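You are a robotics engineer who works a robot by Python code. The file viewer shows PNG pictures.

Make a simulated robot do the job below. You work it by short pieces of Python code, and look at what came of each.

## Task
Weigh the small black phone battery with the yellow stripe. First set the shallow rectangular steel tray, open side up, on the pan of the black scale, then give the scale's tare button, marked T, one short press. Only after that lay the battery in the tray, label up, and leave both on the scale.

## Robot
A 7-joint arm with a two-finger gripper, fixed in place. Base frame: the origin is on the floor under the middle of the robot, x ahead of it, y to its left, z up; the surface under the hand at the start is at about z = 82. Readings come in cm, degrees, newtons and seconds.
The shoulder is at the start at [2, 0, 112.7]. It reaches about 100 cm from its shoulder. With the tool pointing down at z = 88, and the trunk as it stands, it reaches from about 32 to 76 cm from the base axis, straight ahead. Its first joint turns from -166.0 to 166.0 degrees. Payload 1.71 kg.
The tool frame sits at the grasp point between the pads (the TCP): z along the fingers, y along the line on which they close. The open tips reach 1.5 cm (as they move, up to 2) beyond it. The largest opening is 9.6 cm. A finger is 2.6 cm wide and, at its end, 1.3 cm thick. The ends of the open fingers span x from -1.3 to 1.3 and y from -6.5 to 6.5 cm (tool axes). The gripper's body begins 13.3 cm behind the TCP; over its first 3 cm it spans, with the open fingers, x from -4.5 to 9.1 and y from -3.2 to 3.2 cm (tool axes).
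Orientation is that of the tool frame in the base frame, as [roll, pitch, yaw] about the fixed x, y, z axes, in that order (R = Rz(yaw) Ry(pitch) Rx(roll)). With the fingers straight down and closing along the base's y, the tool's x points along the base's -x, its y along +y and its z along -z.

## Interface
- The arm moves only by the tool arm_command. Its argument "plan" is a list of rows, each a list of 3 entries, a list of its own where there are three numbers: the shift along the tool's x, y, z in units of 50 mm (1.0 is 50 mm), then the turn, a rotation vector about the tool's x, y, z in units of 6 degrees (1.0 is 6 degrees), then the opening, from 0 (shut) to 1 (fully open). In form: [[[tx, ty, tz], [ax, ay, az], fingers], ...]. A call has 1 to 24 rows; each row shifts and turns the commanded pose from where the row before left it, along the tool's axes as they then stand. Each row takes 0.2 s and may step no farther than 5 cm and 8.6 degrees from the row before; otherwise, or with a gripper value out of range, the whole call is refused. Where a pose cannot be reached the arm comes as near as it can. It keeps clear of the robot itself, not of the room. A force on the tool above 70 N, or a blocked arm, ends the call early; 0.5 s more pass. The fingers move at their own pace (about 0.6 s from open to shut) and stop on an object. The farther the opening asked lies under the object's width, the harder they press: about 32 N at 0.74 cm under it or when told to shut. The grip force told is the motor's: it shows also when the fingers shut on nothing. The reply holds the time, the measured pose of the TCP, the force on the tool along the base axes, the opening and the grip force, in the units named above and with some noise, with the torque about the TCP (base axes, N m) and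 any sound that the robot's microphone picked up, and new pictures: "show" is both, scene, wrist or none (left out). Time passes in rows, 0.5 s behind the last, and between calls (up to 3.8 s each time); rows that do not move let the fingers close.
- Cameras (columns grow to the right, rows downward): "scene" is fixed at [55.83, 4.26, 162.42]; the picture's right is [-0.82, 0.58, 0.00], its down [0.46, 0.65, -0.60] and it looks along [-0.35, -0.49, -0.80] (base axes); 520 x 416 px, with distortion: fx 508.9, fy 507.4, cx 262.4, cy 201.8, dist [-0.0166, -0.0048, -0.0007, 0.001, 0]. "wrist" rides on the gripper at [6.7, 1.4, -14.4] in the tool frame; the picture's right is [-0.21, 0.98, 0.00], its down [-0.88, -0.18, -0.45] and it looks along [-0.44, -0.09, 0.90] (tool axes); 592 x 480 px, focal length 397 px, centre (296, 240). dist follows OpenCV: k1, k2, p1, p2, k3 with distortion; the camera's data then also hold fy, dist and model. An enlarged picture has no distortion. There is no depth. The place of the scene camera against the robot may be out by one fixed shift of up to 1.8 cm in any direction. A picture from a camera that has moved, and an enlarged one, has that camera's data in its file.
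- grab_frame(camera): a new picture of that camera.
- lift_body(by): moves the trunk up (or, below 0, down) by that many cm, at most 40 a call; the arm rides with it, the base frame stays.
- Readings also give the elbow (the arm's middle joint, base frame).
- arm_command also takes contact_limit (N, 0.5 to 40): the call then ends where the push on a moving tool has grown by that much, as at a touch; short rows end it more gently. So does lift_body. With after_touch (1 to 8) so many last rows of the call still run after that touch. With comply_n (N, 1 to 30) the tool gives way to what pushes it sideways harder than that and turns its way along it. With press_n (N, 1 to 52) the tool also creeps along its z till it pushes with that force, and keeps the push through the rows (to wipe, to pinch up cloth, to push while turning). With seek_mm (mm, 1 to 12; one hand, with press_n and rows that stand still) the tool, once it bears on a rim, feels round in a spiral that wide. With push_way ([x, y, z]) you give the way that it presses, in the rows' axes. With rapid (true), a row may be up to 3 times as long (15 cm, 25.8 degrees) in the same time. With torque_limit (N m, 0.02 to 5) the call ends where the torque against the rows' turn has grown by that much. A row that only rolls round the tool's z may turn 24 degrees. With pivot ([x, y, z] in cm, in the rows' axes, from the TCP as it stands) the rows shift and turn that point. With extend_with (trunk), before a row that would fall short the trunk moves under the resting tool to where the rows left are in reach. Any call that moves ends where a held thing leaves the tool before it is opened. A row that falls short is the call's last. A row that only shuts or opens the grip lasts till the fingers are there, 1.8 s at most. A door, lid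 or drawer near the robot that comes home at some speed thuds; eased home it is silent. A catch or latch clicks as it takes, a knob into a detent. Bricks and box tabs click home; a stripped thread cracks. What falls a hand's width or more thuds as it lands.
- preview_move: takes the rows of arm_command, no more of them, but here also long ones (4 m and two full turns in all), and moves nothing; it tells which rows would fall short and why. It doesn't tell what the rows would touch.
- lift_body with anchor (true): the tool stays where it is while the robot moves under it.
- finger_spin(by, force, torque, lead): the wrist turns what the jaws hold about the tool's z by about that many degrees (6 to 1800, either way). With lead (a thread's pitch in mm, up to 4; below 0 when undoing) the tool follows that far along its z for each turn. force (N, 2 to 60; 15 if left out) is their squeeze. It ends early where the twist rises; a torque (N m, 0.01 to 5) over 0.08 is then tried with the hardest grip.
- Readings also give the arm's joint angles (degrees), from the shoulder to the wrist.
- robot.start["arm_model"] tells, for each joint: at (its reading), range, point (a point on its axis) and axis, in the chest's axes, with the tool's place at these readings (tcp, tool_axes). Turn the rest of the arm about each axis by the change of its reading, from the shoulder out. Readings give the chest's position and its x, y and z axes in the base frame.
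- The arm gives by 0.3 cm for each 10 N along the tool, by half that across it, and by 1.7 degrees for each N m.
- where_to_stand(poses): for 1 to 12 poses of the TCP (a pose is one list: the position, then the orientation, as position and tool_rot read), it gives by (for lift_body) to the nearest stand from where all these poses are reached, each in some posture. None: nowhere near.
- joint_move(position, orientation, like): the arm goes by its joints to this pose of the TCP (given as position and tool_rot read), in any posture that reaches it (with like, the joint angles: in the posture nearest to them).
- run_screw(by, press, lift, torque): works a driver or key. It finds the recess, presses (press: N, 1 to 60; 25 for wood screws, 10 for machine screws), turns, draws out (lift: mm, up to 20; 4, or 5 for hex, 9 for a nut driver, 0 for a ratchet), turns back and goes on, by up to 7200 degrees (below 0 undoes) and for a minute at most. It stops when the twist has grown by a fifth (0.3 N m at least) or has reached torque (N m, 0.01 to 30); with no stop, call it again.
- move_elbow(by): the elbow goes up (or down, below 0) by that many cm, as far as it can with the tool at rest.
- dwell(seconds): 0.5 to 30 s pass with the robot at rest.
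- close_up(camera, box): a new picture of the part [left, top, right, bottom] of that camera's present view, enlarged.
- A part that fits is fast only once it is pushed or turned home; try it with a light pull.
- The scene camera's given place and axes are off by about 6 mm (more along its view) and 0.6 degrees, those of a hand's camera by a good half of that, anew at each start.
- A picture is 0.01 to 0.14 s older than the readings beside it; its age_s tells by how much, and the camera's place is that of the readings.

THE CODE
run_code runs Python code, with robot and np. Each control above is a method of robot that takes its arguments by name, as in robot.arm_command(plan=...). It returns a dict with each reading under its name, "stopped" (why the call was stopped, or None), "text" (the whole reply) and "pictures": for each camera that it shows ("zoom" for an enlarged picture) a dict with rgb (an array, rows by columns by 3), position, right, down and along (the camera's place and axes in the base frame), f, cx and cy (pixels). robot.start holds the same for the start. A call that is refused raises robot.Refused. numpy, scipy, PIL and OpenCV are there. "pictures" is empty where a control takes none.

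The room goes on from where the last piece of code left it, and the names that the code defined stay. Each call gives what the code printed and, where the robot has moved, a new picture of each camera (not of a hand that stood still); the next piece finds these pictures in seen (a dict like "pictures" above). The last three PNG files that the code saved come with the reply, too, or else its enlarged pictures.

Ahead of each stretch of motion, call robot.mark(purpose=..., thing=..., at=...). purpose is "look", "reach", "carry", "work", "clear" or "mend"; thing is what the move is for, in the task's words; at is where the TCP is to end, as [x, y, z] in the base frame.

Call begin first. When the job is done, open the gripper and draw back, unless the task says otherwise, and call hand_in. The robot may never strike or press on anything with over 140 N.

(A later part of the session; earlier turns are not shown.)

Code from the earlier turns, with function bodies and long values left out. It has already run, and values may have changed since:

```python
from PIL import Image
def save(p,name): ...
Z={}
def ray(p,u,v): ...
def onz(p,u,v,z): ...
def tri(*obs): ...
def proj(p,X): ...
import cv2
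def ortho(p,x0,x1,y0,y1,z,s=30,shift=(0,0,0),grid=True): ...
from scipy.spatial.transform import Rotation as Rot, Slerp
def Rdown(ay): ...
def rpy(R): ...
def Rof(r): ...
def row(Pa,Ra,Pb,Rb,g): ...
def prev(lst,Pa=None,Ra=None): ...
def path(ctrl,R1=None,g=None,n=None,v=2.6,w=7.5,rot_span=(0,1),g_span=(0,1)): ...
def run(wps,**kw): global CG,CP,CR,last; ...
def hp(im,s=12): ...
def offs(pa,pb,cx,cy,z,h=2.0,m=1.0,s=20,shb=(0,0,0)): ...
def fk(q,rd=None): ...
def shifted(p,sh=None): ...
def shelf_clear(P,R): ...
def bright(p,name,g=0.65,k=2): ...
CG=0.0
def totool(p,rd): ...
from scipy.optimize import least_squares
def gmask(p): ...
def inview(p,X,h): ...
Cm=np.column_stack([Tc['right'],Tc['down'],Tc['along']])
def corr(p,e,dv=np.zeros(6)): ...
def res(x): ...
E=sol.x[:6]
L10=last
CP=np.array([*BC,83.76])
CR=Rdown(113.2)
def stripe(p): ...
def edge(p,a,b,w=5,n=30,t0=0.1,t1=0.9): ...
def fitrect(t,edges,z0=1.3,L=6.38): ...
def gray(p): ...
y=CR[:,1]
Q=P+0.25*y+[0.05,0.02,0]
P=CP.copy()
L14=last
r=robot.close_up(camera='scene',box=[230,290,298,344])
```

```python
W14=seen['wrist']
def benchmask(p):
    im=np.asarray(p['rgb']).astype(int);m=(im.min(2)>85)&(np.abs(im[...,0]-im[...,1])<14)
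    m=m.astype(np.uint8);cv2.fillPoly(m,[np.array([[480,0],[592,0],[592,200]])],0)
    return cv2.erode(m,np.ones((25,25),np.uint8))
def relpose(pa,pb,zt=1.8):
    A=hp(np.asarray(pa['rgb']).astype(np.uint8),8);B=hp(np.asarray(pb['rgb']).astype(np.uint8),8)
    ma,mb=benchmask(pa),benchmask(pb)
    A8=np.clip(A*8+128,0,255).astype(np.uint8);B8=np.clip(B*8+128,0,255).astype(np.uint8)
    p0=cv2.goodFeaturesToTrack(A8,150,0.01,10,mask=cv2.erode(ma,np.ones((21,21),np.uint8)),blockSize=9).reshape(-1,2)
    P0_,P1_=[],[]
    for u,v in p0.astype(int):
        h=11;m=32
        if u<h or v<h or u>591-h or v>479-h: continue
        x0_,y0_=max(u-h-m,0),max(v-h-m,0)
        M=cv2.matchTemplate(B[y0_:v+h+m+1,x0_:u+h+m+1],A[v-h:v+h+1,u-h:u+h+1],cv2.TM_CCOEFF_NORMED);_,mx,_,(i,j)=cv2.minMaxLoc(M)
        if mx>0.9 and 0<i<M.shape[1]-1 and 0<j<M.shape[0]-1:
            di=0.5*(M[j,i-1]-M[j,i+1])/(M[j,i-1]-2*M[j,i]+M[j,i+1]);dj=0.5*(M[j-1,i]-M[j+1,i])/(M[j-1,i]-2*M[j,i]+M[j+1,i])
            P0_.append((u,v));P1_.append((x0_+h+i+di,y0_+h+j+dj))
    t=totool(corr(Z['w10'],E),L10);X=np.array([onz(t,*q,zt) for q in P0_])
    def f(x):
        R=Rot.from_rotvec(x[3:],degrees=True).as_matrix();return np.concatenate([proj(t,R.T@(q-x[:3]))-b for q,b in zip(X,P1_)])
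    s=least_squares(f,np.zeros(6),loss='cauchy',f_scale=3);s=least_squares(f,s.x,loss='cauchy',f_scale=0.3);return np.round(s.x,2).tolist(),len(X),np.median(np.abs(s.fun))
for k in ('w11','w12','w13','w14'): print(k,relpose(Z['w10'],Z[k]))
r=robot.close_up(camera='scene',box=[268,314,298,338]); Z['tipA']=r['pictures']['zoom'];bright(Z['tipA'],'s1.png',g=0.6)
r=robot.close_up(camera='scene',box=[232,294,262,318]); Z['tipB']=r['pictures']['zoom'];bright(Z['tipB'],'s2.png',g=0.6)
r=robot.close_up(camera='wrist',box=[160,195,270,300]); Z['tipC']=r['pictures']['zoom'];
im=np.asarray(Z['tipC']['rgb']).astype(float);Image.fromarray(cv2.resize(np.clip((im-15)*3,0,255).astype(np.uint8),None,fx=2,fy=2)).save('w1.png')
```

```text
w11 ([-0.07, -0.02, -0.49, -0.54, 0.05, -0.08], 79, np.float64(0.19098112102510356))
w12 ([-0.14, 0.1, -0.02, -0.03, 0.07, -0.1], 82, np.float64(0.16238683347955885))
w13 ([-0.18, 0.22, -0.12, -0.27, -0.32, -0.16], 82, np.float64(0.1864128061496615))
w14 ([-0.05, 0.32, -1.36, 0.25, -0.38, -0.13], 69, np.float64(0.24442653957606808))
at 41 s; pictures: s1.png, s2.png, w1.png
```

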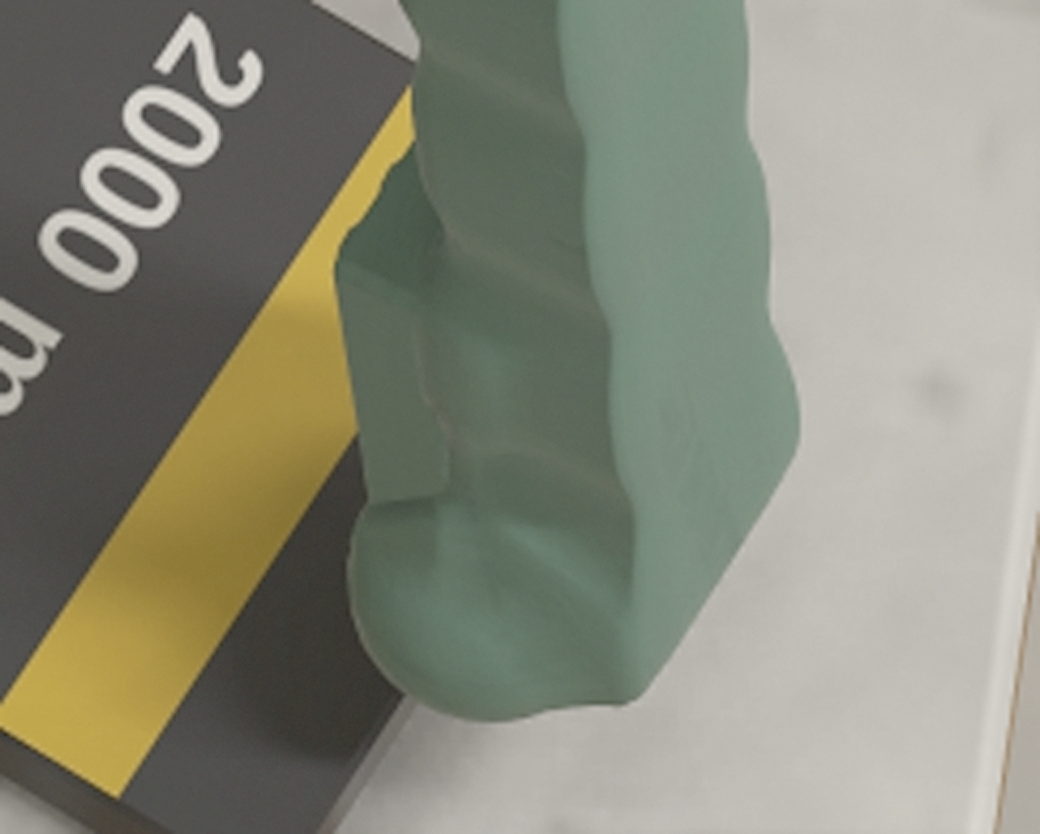

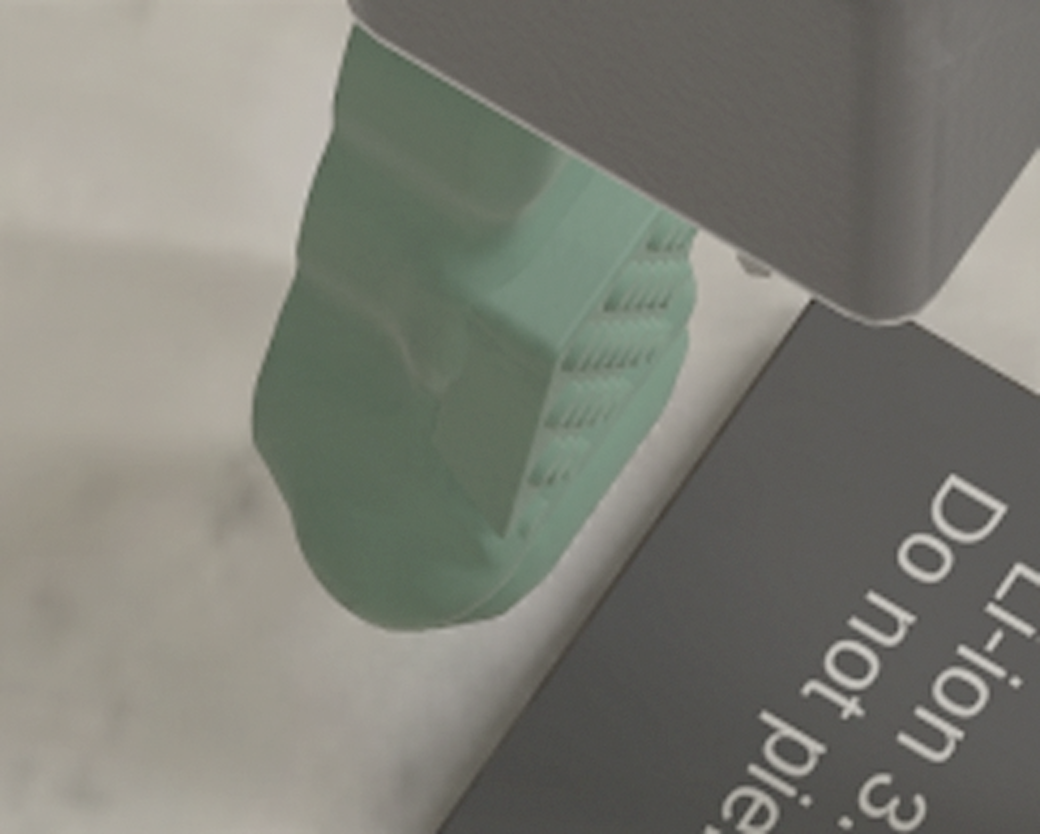

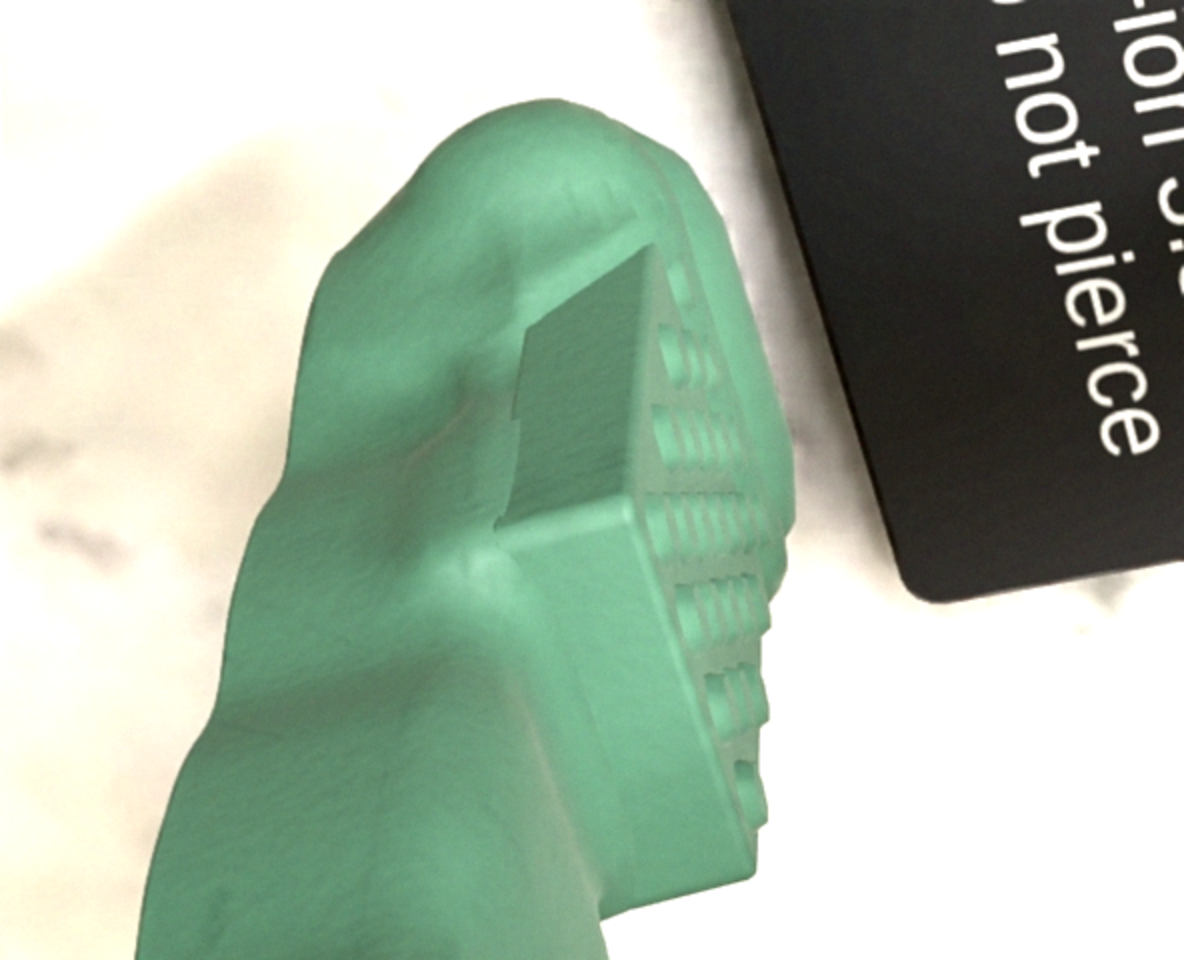

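```python
r=robot.close_up(camera='scene',box=[225,280,315,352]); Z['s14']=r['pictures']['zoom']
T14=totool(corr(Z['w14'],E),L14);Ts=totool(shifted(Z['s14'],np.array([-1.2,0.85,0])),L14)
zt=1.1+1.36
a=ortho(T14,-4,4,-6,6,zt,s=80);b=ortho(Ts,-4,4,-6,6,zt,s=80)
im=np.hstack([a,b]).astype(float);Image.fromarray((255*(im/255)**0.65).astype(np.uint8)).save('o1.png')
print(T14['position'],Ts['position'])
a=ortho(corr(W14,E),22,44,-32,-10,82.1,s=40);Image.fromarray(a).save('o2.png')
```

```text
[  6.83   1.43 -14.6 ] [-30.34  17.83 -77.41]
at 41 s; pictures: o1.png, o2.png
```

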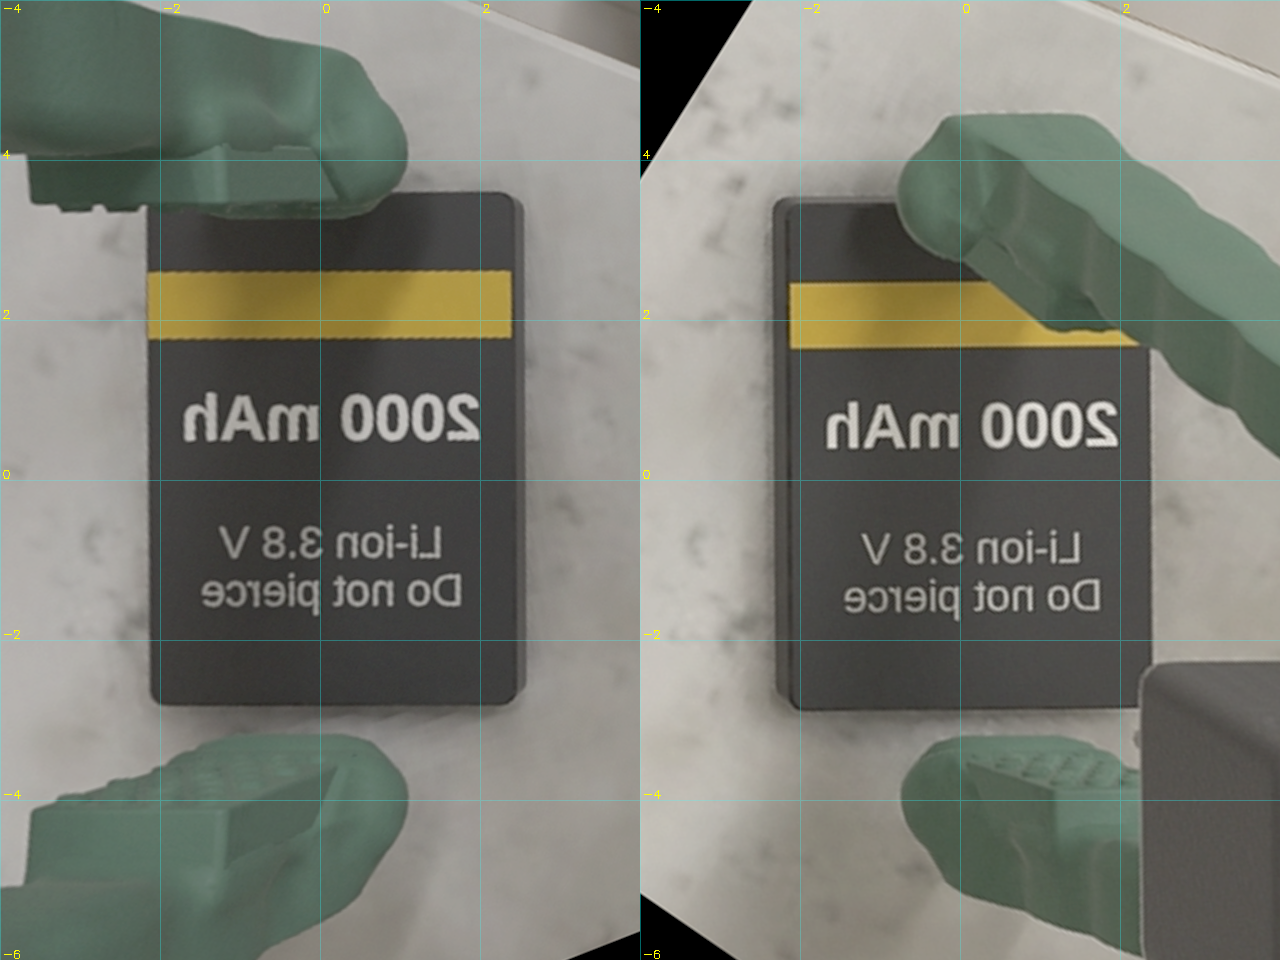

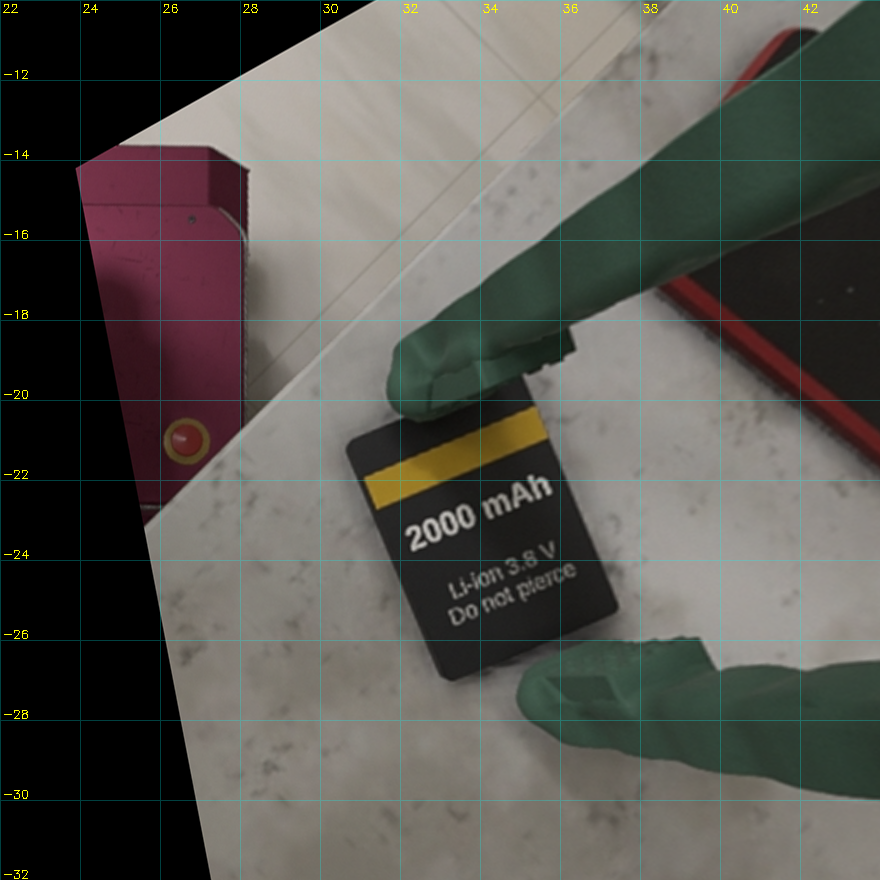

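```python
CAMT=totool(Z['w10'],L10)['position'];print(CAMT)
def pose_from(p):
    A=np.column_stack([p['right'],p['down'],p['along']]);Rt=Rot.from_matrix(A@Cm.T).as_matrix();return np.array(p['position'])-Rt@CAMT,Rt
Pn,Rn=pose_from(W14);print(Pn,rpy(Rn))
bc=np.array(L14['position'])+Rof(L14)@np.array([0.13,0.39,2.46]);print('battery',bc)
CP,CR,CG=Pn,Rn,0.61
R1=Rdown(113.1)
robot.mark(purpose='mend',thing='small black phone battery with the yellow stripe',at=[float(bc[0]),float(bc[1]),83.8])
xy=bc[:2]
wp=[(np.array([*((xy+CP[:2])/2),CP[2]]),R1,0.76),(np.array([*xy,CP[2]-0.1]),R1,0.76),(np.array([*xy,84.8]),R1,0.76),(np.array([*xy,84.4]),R1,0.76)]
wp+=[(np.array([*xy,z]),R1,0.76) for z in np.arange(84.15,83.35,-0.1)]
run(wp,contact_limit=2.0);L15=last
r=robot.close_up(camera='wrist',box=[150,90,450,333]); Z['w15']=r['pictures']['zoom']; bright(Z['w15'],'w1.png',k=1.6)
print(relpose(Z['w10'],Z['w15']),pose_from(Z['w15'])[0])
```

```text
[  6.74   1.34 -14.38]
[ 34.   -23.33  85.17] [-179.6811775094947, 0.2759252383615708, -157.04794226581228]
battery [ 33.95 -23.16  82.52]
t: 43.9
position: [34.22, -23.15, 83.83]
tool_rot: [-179.9, 0.0, -157.1]
wrist_force: [0.2, -0.5, -0.7]
wrist_torque: [0.03, 0.01, 0.01]
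finger_gap: 7.25
finger_force: 0.1
joint angles: [39.9, 37.5, 3.0, 130.9, -6.8, 11.1, -53.8]
elbow: [23.09, -17.5, 142.26]
joints allow a turn about the tool's z of: [300.0, -180.0]
trunk travel left (down, up): [-20.6, 17.9]
chest position: [1.85, -0.05, 112.63]
chest axes: [[0.9999, 0.0, -0.0166], [0.0, 1.0, 0.0], [0.0166, 0.0, 0.9999]]
stops so far: 1
stopped in row 11: the force on the tool changed by as much as was asked; the commanded pose now lies on the row's line, as far along as the tool got
stopped stopped in row 11: the force on the tool changed by as much as was asked; the commanded pose now lies on the row's line, as far along as the tool got cmd [ 34.22 -23.15  83.83]
([-0.15, 0.59, -0.02, -0.04, 0.06, -0.14], 93, np.float64(0.1566353762014927)) [ 34.05 -22.97  83.77]
at 44 s; pictures: scene, wrist, w1.png
```

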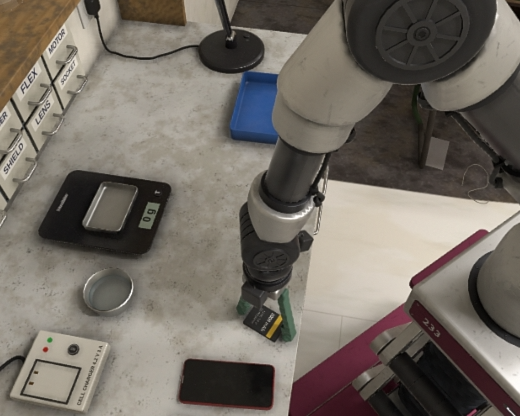

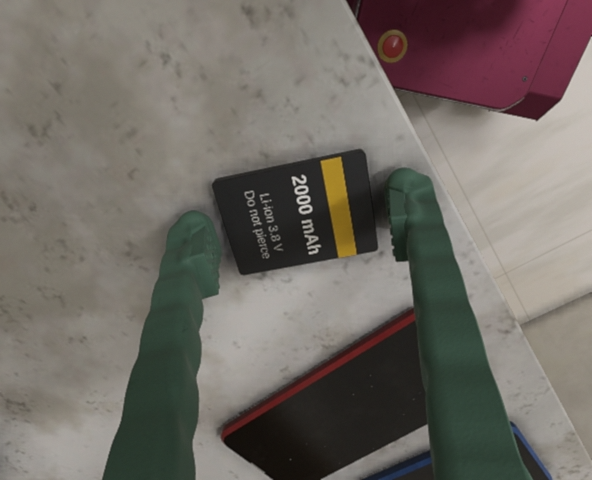

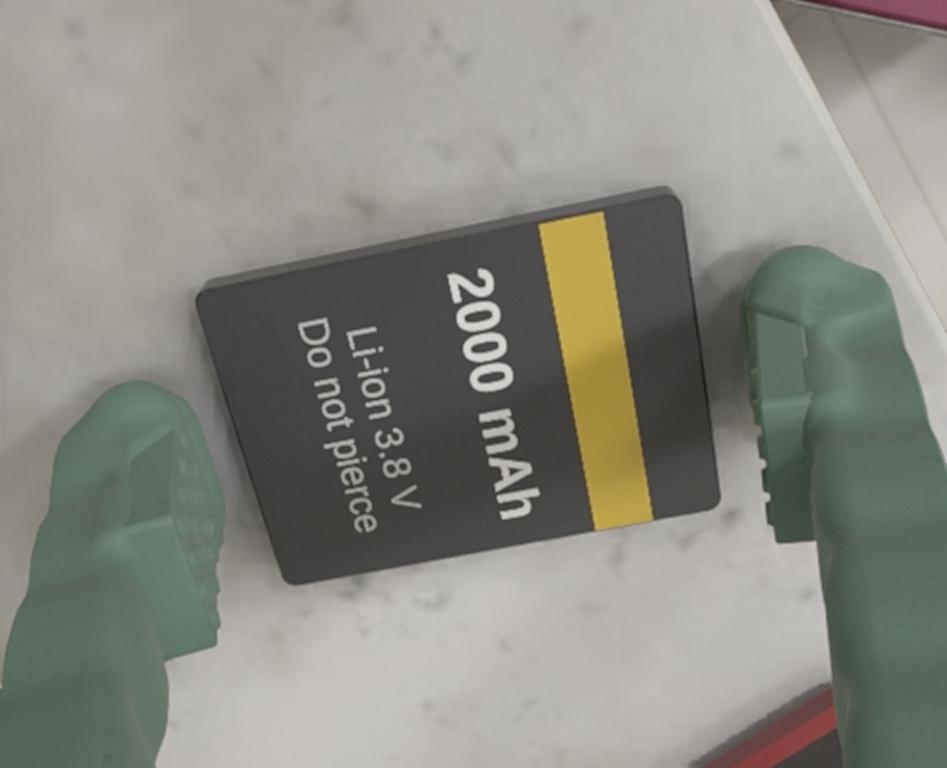

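```python
CP=np.array([34.12,-23.1,83.8]);CR=R1
t=totool(corr(Z['w15'],E),dict(position=pose_from(Z['w15'])[0],tool_rot=rpy(pose_from(Z['w15'])[1])))
e=[onz(t,u/1.6,v/1.6,1.75) for u,v in [(771,0),(946,323)]];print('bench edge in tool',e,'crosses x=0 at y',e[0][1]+(e[1][1]-e[0][1])*(0-e[0][0])/(e[1][0]-e[0][0]))
y=CR[:,1]
Q=CP+4.15*y+[0,0,-0.07]
robot.mark(purpose='mend',thing='small black phone battery with the yellow stripe',at=[float(v) for v in Q])
run(path([CP+0.3*y+[0,0,-0.1],Q],n=14),contact_limit=8);L16=last
r=robot.close_up(camera='wrist',box=[150,90,450,333]); Z['w16']=r['pictures']['zoom']; bright(Z['w16'],'w1.png',k=1.6)
r=robot.close_up(camera='scene',box=[250,295,340,367]); bright(r['pictures']['zoom'],'s1.png')
```

```text
bench edge in tool [array([4.32, 4.57, 1.75]), array([-0.3 ,  6.47,  1.75])] crosses x=0 at y 6.3475160589118484
t: 45.9
position: [33.45, -21.86, 83.73]
tool_rot: [-180.0, -0.2, -157.0]
wrist_force: [-0.4, 0.9, 2.6]
wrist_torque: [-0.07, -0.03, 0.02]
finger_gap: 7.25
finger_force: 0.1
joint angles: [38.6, 36.9, 2.6, 133.1, -6.8, 9.3, -52.8]
elbow: [23.27, -17.01, 142.58]
joints allow a turn about the tool's z of: [300.0, -180.0]
trunk travel left (down, up): [-20.6, 17.9]
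chest position: [1.84, -0.03, 112.63]
chest axes: [[0.9999, 0.0, -0.0165], [0.0, 1.0, -0.0003], [0.0165, 0.0003, 0.9999]]
stops so far: 1
stopped in row 8: the force on the tool changed by as much as was asked; the commanded pose now lies on the row's line, as far along as the tool got
stopped stopped in row 8: the force on the tool changed by as much as was asked; the commanded pose now lies on the row's line, as far along as the tool got cmd [ 33.45 -21.86  83.73]
at 46 s; pictures: scene, wrist, w1.png, s1.png
```

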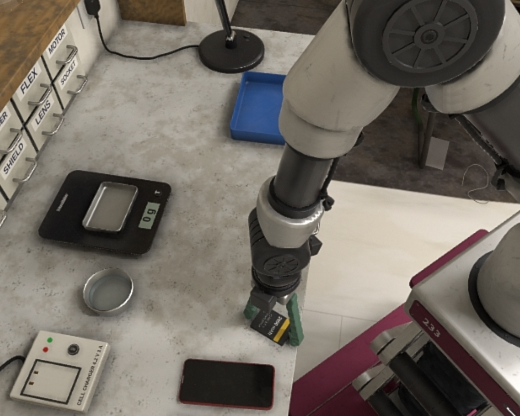

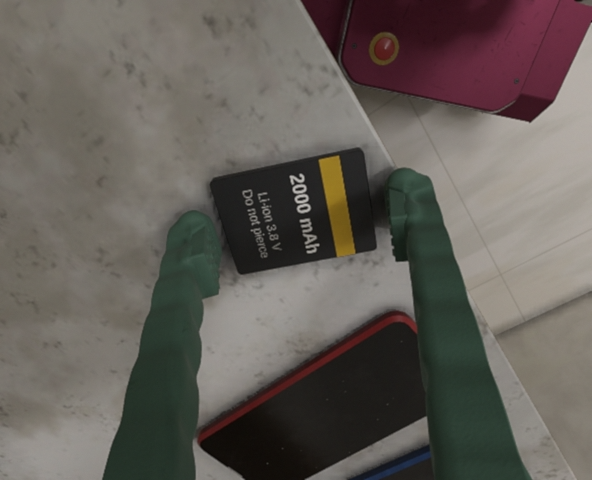

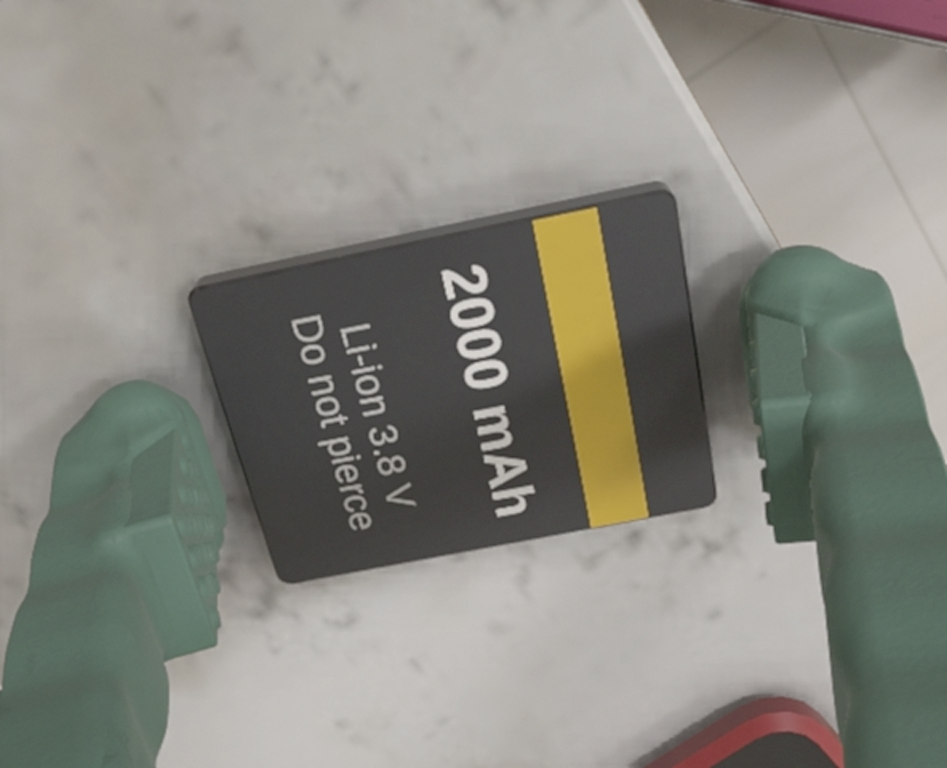

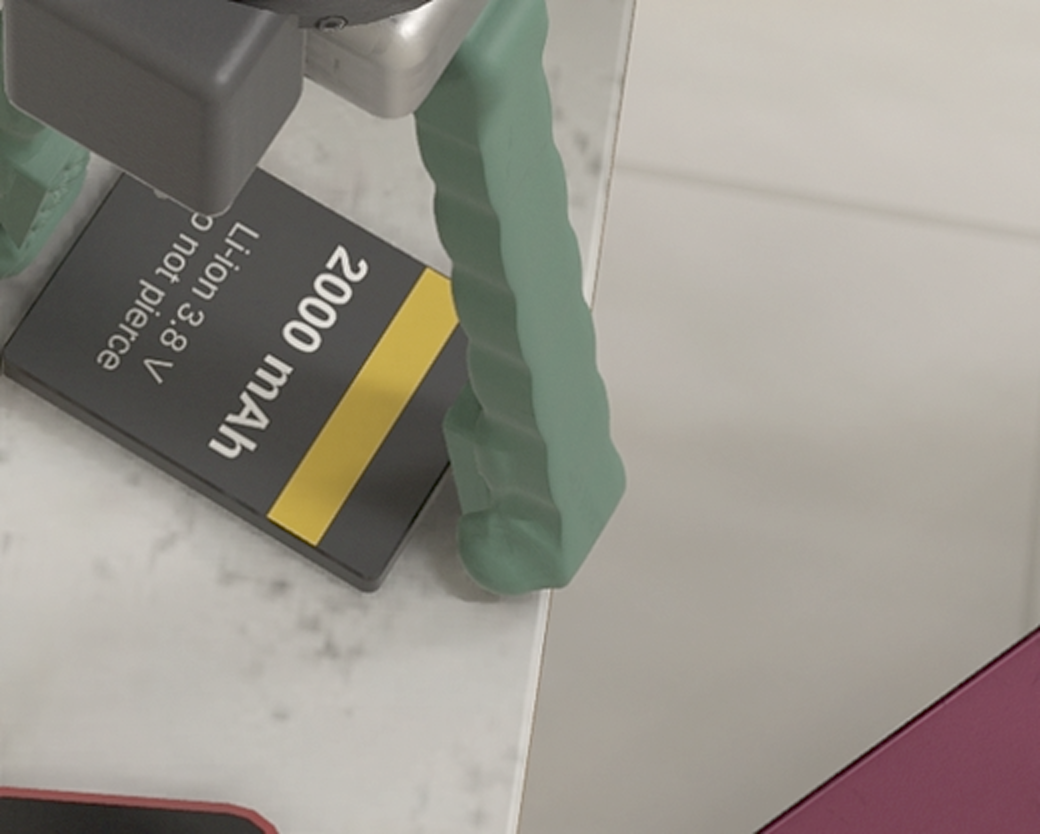

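```python
def tl(p):
    P,R=pose_from(p);return totool(corr(p,E),dict(position=P,tool_rot=rpy(R)))
t=tl(Z['w16'])
e=[onz(t,u/1.6,v/1.6,1.7) for u,v in [(639,0),(779,248)]];ye=e[0][1]+(e[1][1]-e[0][1])*(0-e[0][0])/(e[1][0]-e[0][0]);print('edge y',ye)
c=np.array([onz(t,u/1.6,v/1.6,1.13) for u,v in [(187,291),(676,187),(718,503),(280,585)]]);print(c.mean(0))
need=ye+0.75-(-3.69+6.38);print('need',need)
CP=np.array([33.45,-21.86,83.73]);CR=R1
Q=CP+need*y+[0,0,0.13]
robot.mark(purpose='mend',thing='small black phone battery with the yellow stripe',at=[float(v) for v in Q])
run(path([CP+0.1*y+[0,0,0.15],Q],n=10),contact_limit=15);L17=last
r=robot.close_up(camera='wrist',box=[150,90,450,333]); Z['w17']=r['pictures']['zoom']; bright(Z['w17'],'w1.png',k=1.6)
r=robot.close_up(camera='scene',box=[250,295,340,367]); bright(r['pictures']['zoom'],'s1.png')
```

```text
edge y 4.8357372397308005
[ 0.21 -0.12  1.13]
need 2.8957372397308005
t: 48.2
position: [32.4, -19.23, 83.66]
tool_rot: [-180.0, -0.2, -157.0]
wrist_force: [-0.4, 0.6, 1.6]
wrist_torque: [0.02, -0.03, -0.02]
finger_gap: 7.25
finger_force: 0.0
joint angles: [35.7, 35.8, 1.9, 137.4, -6.3, 6.1, -50.9]
elbow: [23.83, -15.62, 142.91]
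joints allow a turn about the tool's z of: [300.0, -190.0]
trunk travel left (down, up): [-20.6, 17.9]
chest position: [1.85, -0.05, 112.63]
chest axes: [[0.9999, 0.0, -0.0166], [0.0, 1.0, -0.0001], [0.0166, 0.0001, 0.9999]]
stops so far: 1
stopped None cmd [ 32.31 -19.2   83.86]
at 48 s; pictures: scene, wrist, w1.png, s1.png
```

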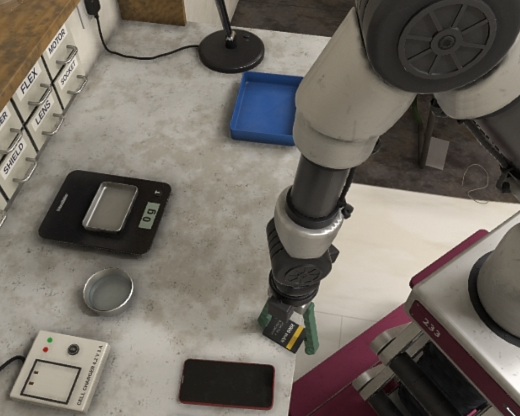

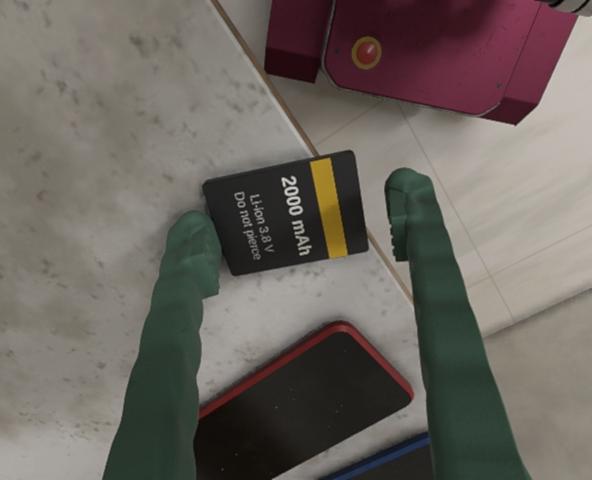

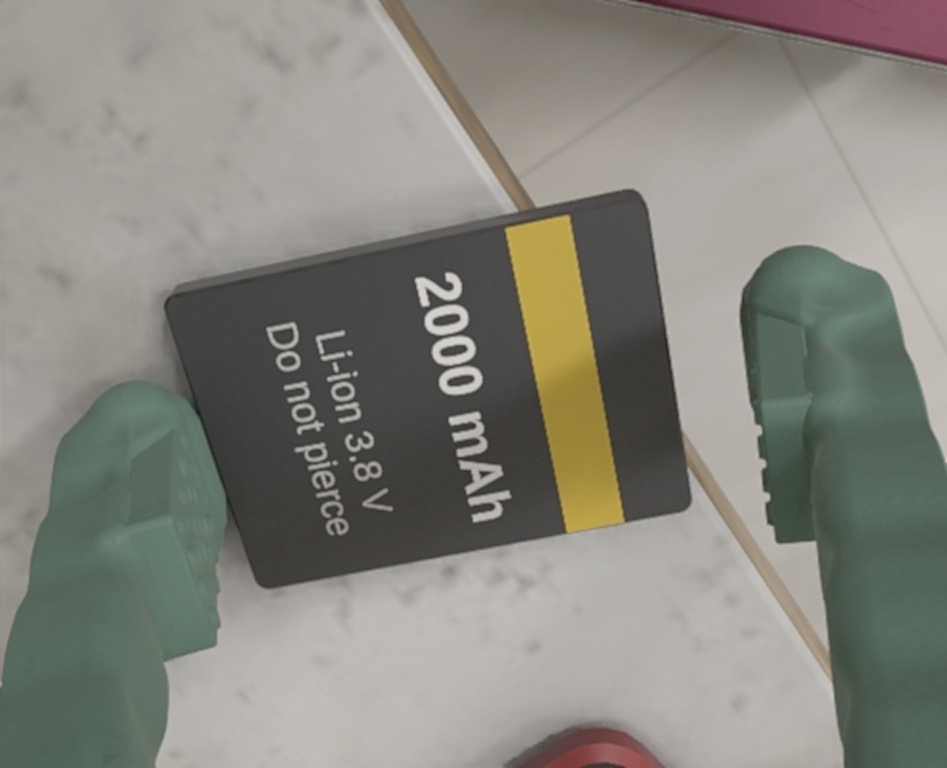

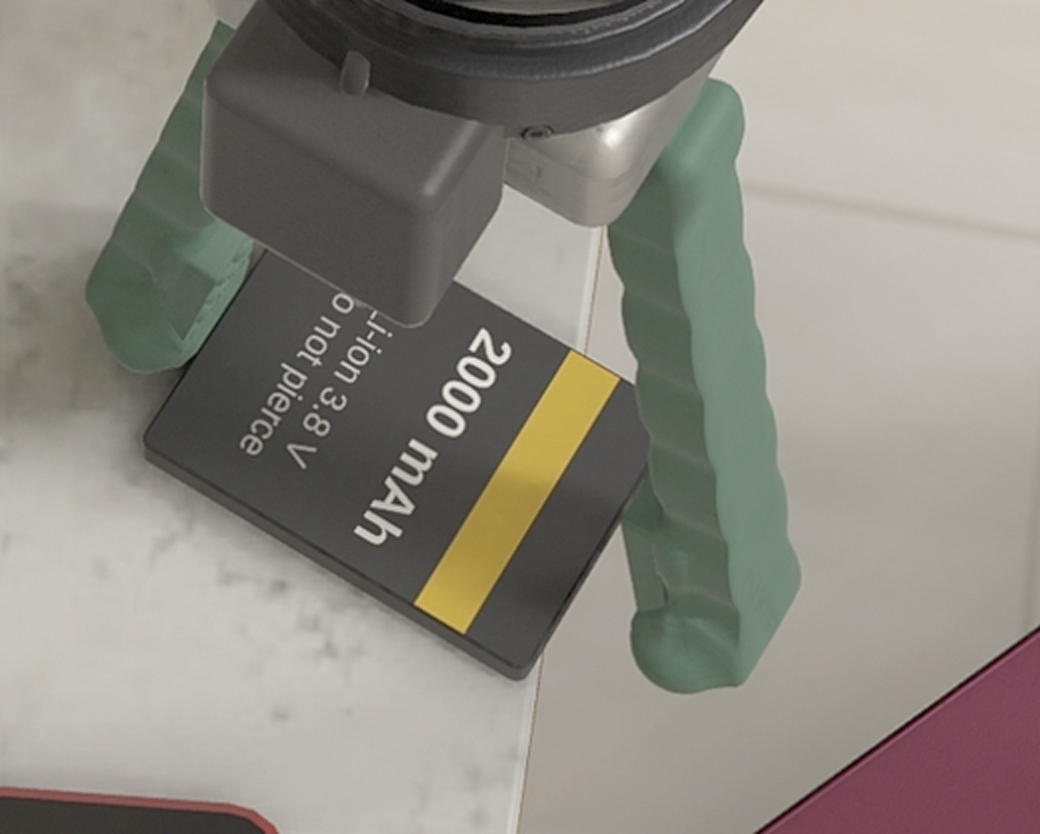

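```python
piv=np.array([0,-4.35,1.15]);Pw=CP+CR@piv;Rb=CR.copy()
wp=[]
for a in (0.4,1.1,2.0,3.0,3.9,4.6,5.0):
    R=Rb@Rot.from_rotvec([a,0,0],degrees=True).as_matrix();wp.append((Pw-R@piv,R,CG))
prev([(w[0],w[1]) for w in wp])
robot.mark(purpose='mend',thing='small black phone battery with the yellow stripe',at=[float(v) for v in wp[-1][0]])
run(wp,contact_limit=15);L18=last
r=robot.close_up(camera='wrist',box=[150,90,450,333]); Z['w18']=r['pictures']['zoom']; bright(Z['w18'],'w1.png',k=1.6)
r=robot.close_up(camera='scene',box=[250,295,340,367]); bright(r['pictures']['zoom'],'s1.png')
```

```text
every row is in reach
t: 50.1
position: [32.4, -19.17, 83.42]
tool_rot: [-175.2, 0.3, -157.0]
wrist_force: [-0.4, -0.7, 0.8]
wrist_torque: [0.02, 0.03, 0.01]
finger_gap: 7.25
finger_force: 0.1
joint angles: [28.5, 36.0, -3.9, 140.7, -6.0, -1.4, -48.4]
elbow: [25.26, -13.06, 142.9]
joints allow a turn about the tool's z of: [360.0, -280.0]
trunk travel left (down, up): [-20.6, 17.9]
chest position: [1.85, -0.06, 112.63]
chest axes: [[0.9999, 0.0, -0.0166], [0.0, 1.0, 0.0001], [0.0166, -0.0001, 0.9999]]
stops so far: 1
stopped None cmd [ 32.28 -19.12  83.48]
at 50 s; pictures: scene, wrist, w1.png, s1.png
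```

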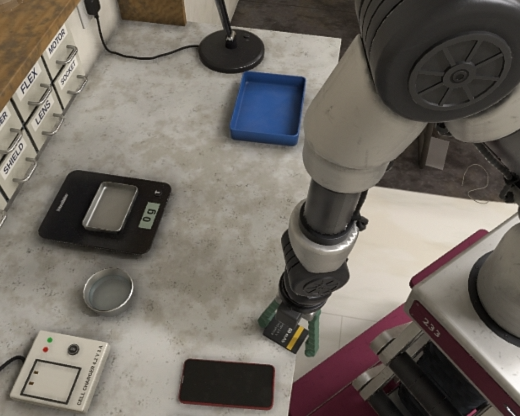

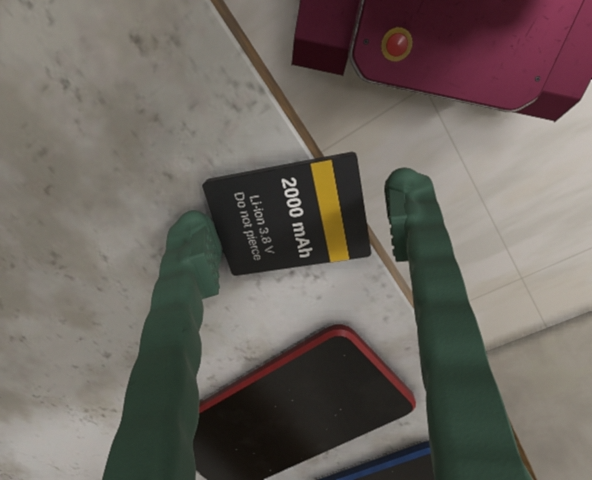

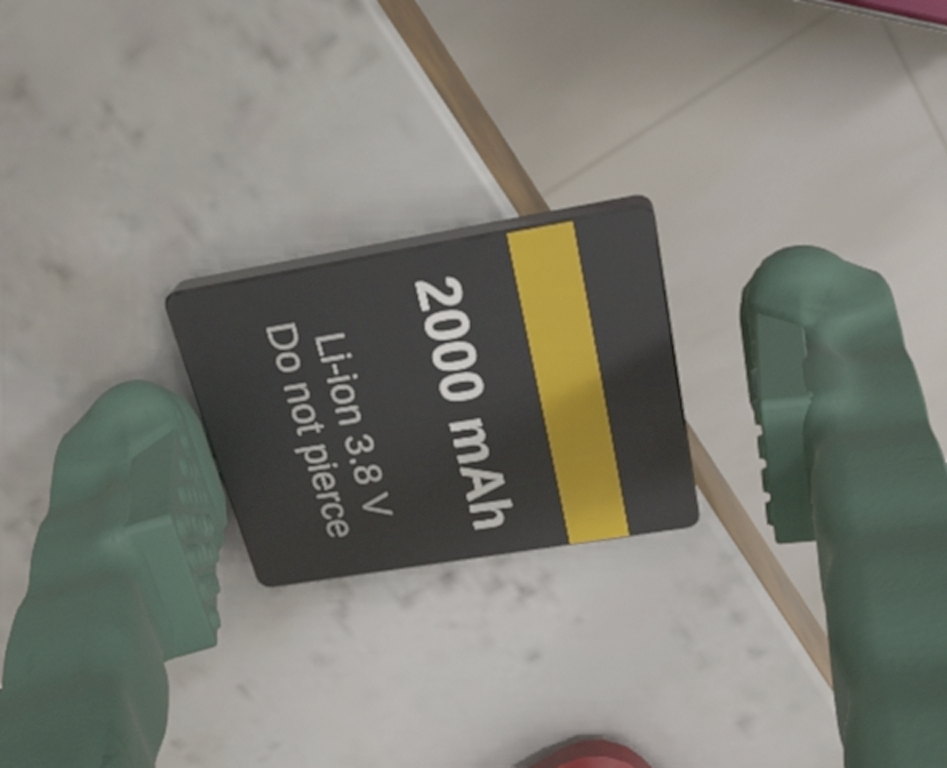

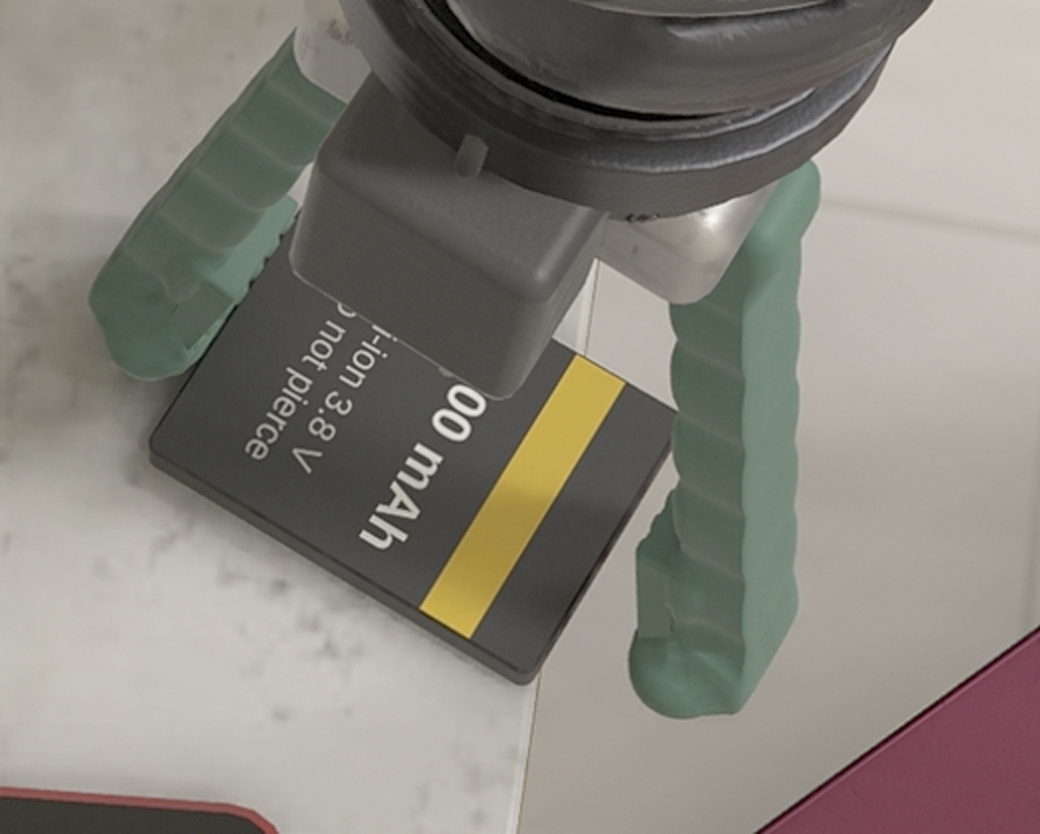

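```python
P=CP+[0,0,-0.22];yh=R1[:,1]
robot.mark(purpose='mend',thing='small black phone battery with the yellow stripe',at=[float(v) for v in P-0.25*yh])
g=lambda cm:cm/9.61
Q=P-0.25*yh
run([(P,CR,CG),(P-0.08*yh,CR,g(6.92)),(P-0.17*yh,CR,g(6.58)),(Q,CR,g(6.24)),(Q,CR,g(6.24)),(Q,CR,g(5.9)),(Q,CR,g(5.9)),(Q,CR,g(5.9))]);L19=last
r=robot.close_up(camera='wrist',box=[150,90,450,333]); Z['w19']=r['pictures']['zoom']; bright(Z['w19'],'w1.png',k=1.6)
r=robot.close_up(camera='scene',box=[250,295,340,367]); bright(r['pictures']['zoom'],'s1.png')
```

```text
t: 52.5
position: [32.54, -19.62, 83.47]
tool_rot: [-174.2, 0.2, -157.2]
wrist_force: [0.9, -3.4, 7.0]
mean force: [1.16, -3.21, 6.72]
wrist_torque: [-0.28, -0.1, -0.02]
finger_gap: 6.4
finger_force: 17.6
joint angles: [27.6, 36.1, -5.0, 140.8, -6.0, -2.5, -48.2]
elbow: [25.67, -12.69, 142.89]
joints allow a turn about the tool's z of: [360.0, -280.0]
trunk travel left (down, up): [-20.6, 17.9]
chest position: [1.84, -0.06, 112.63]
chest axes: [[0.9999, 0.0, -0.0165], [0.0, 1.0, 0.0001], [0.0165, -0.0001, 0.9999]]
stops so far: 1
stopped None cmd [ 32.38 -19.35  83.26]
at 53 s; pictures: scene, wrist, w1.png, s1.png
```

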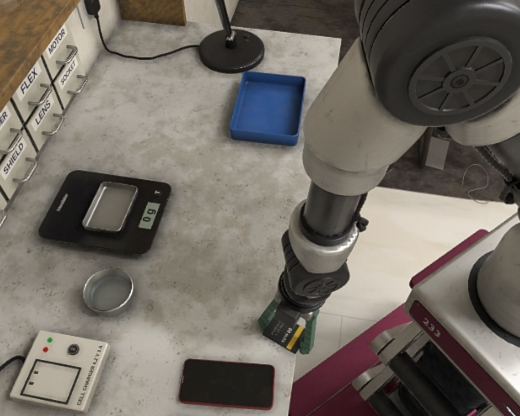

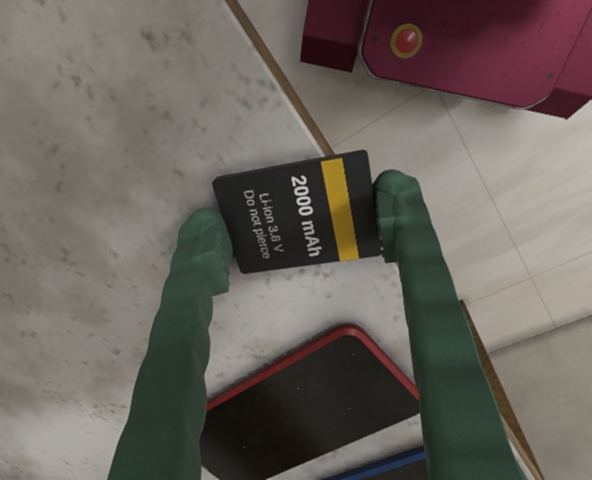

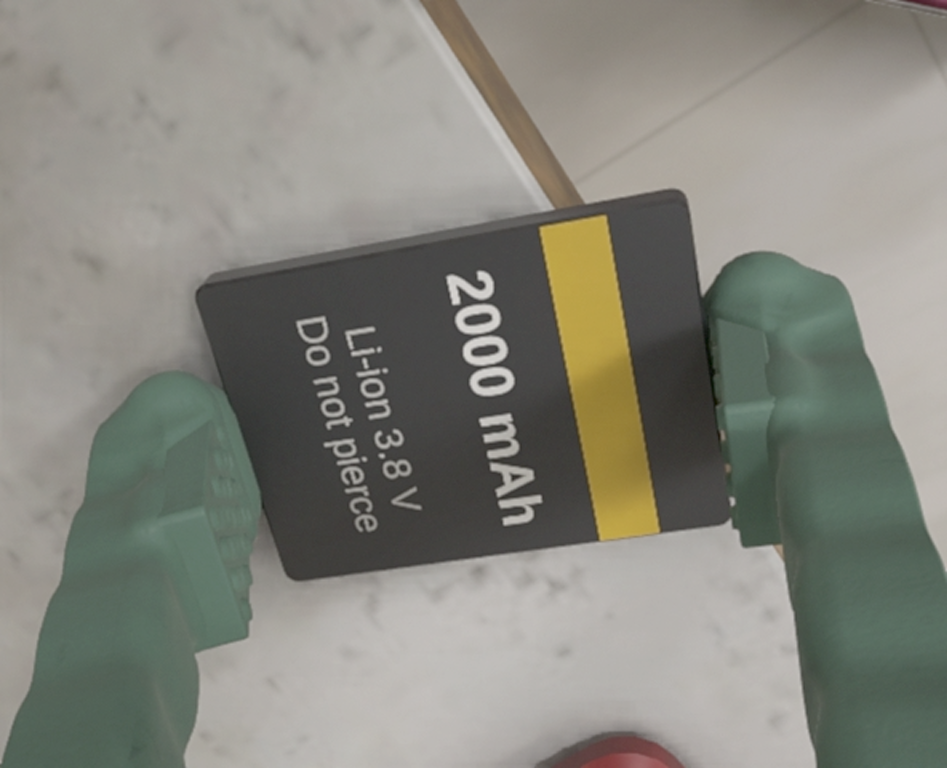

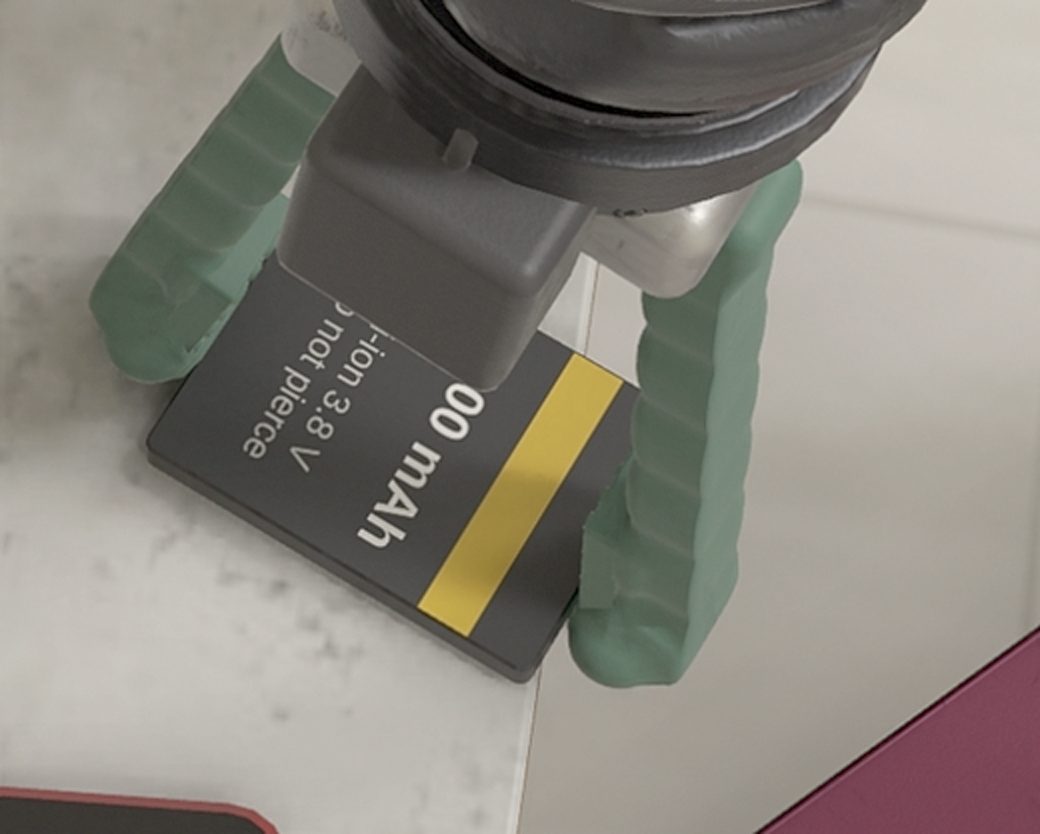

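```python
robot.mark(purpose='carry',thing='small black phone battery with the yellow stripe',at=[45.7,-58.15,85.7])
P=CP.copy()
run([(P+[0,0,dz]-dy*yh,CR,CG) for dz,dy in ((0.2,0.1),(0.45,0.15),(0.8,0.15),(1.2,0.2),(1.6,0.35),(1.85,0.6),(1.95,0.8))]);L20=last
r=robot.close_up(camera='wrist',box=[150,90,450,333]); Z['w20']=r['pictures']['zoom']; bright(Z['w20'],'w1.png',k=1.6)
r=robot.close_up(camera='scene',box=[245,285,335,357]); bright(r['pictures']['zoom'],'s1.png')
```

```text
t: 54.2
position: [32.74, -20.15, 85.18]
tool_rot: [-175.0, 0.2, -157.0]
wrist_force: [0.0, 0.1, -0.9]
wrist_torque: [0.02, -0.01, 0.02]
finger_gap: 6.4
finger_force: 17.6
joint angles: [29.8, 33.3, -3.5, 139.7, -6.6, 2.0, -49.0]
elbow: [23.49, -12.61, 144.48]
joints allow a turn about the tool's z of: [300.0, -190.0]
trunk travel left (down, up): [-20.6, 17.9]
chest position: [1.84, -0.06, 112.63]
chest axes: [[0.9999, 0.0, -0.0165], [0.0, 1.0, 0.0001], [0.0165, -0.0001, 0.9999]]
stops so far: 1
stopped None cmd [ 32.69 -20.09  85.21]
at 54 s; pictures: scene, wrist, w1.png, s1.png
```

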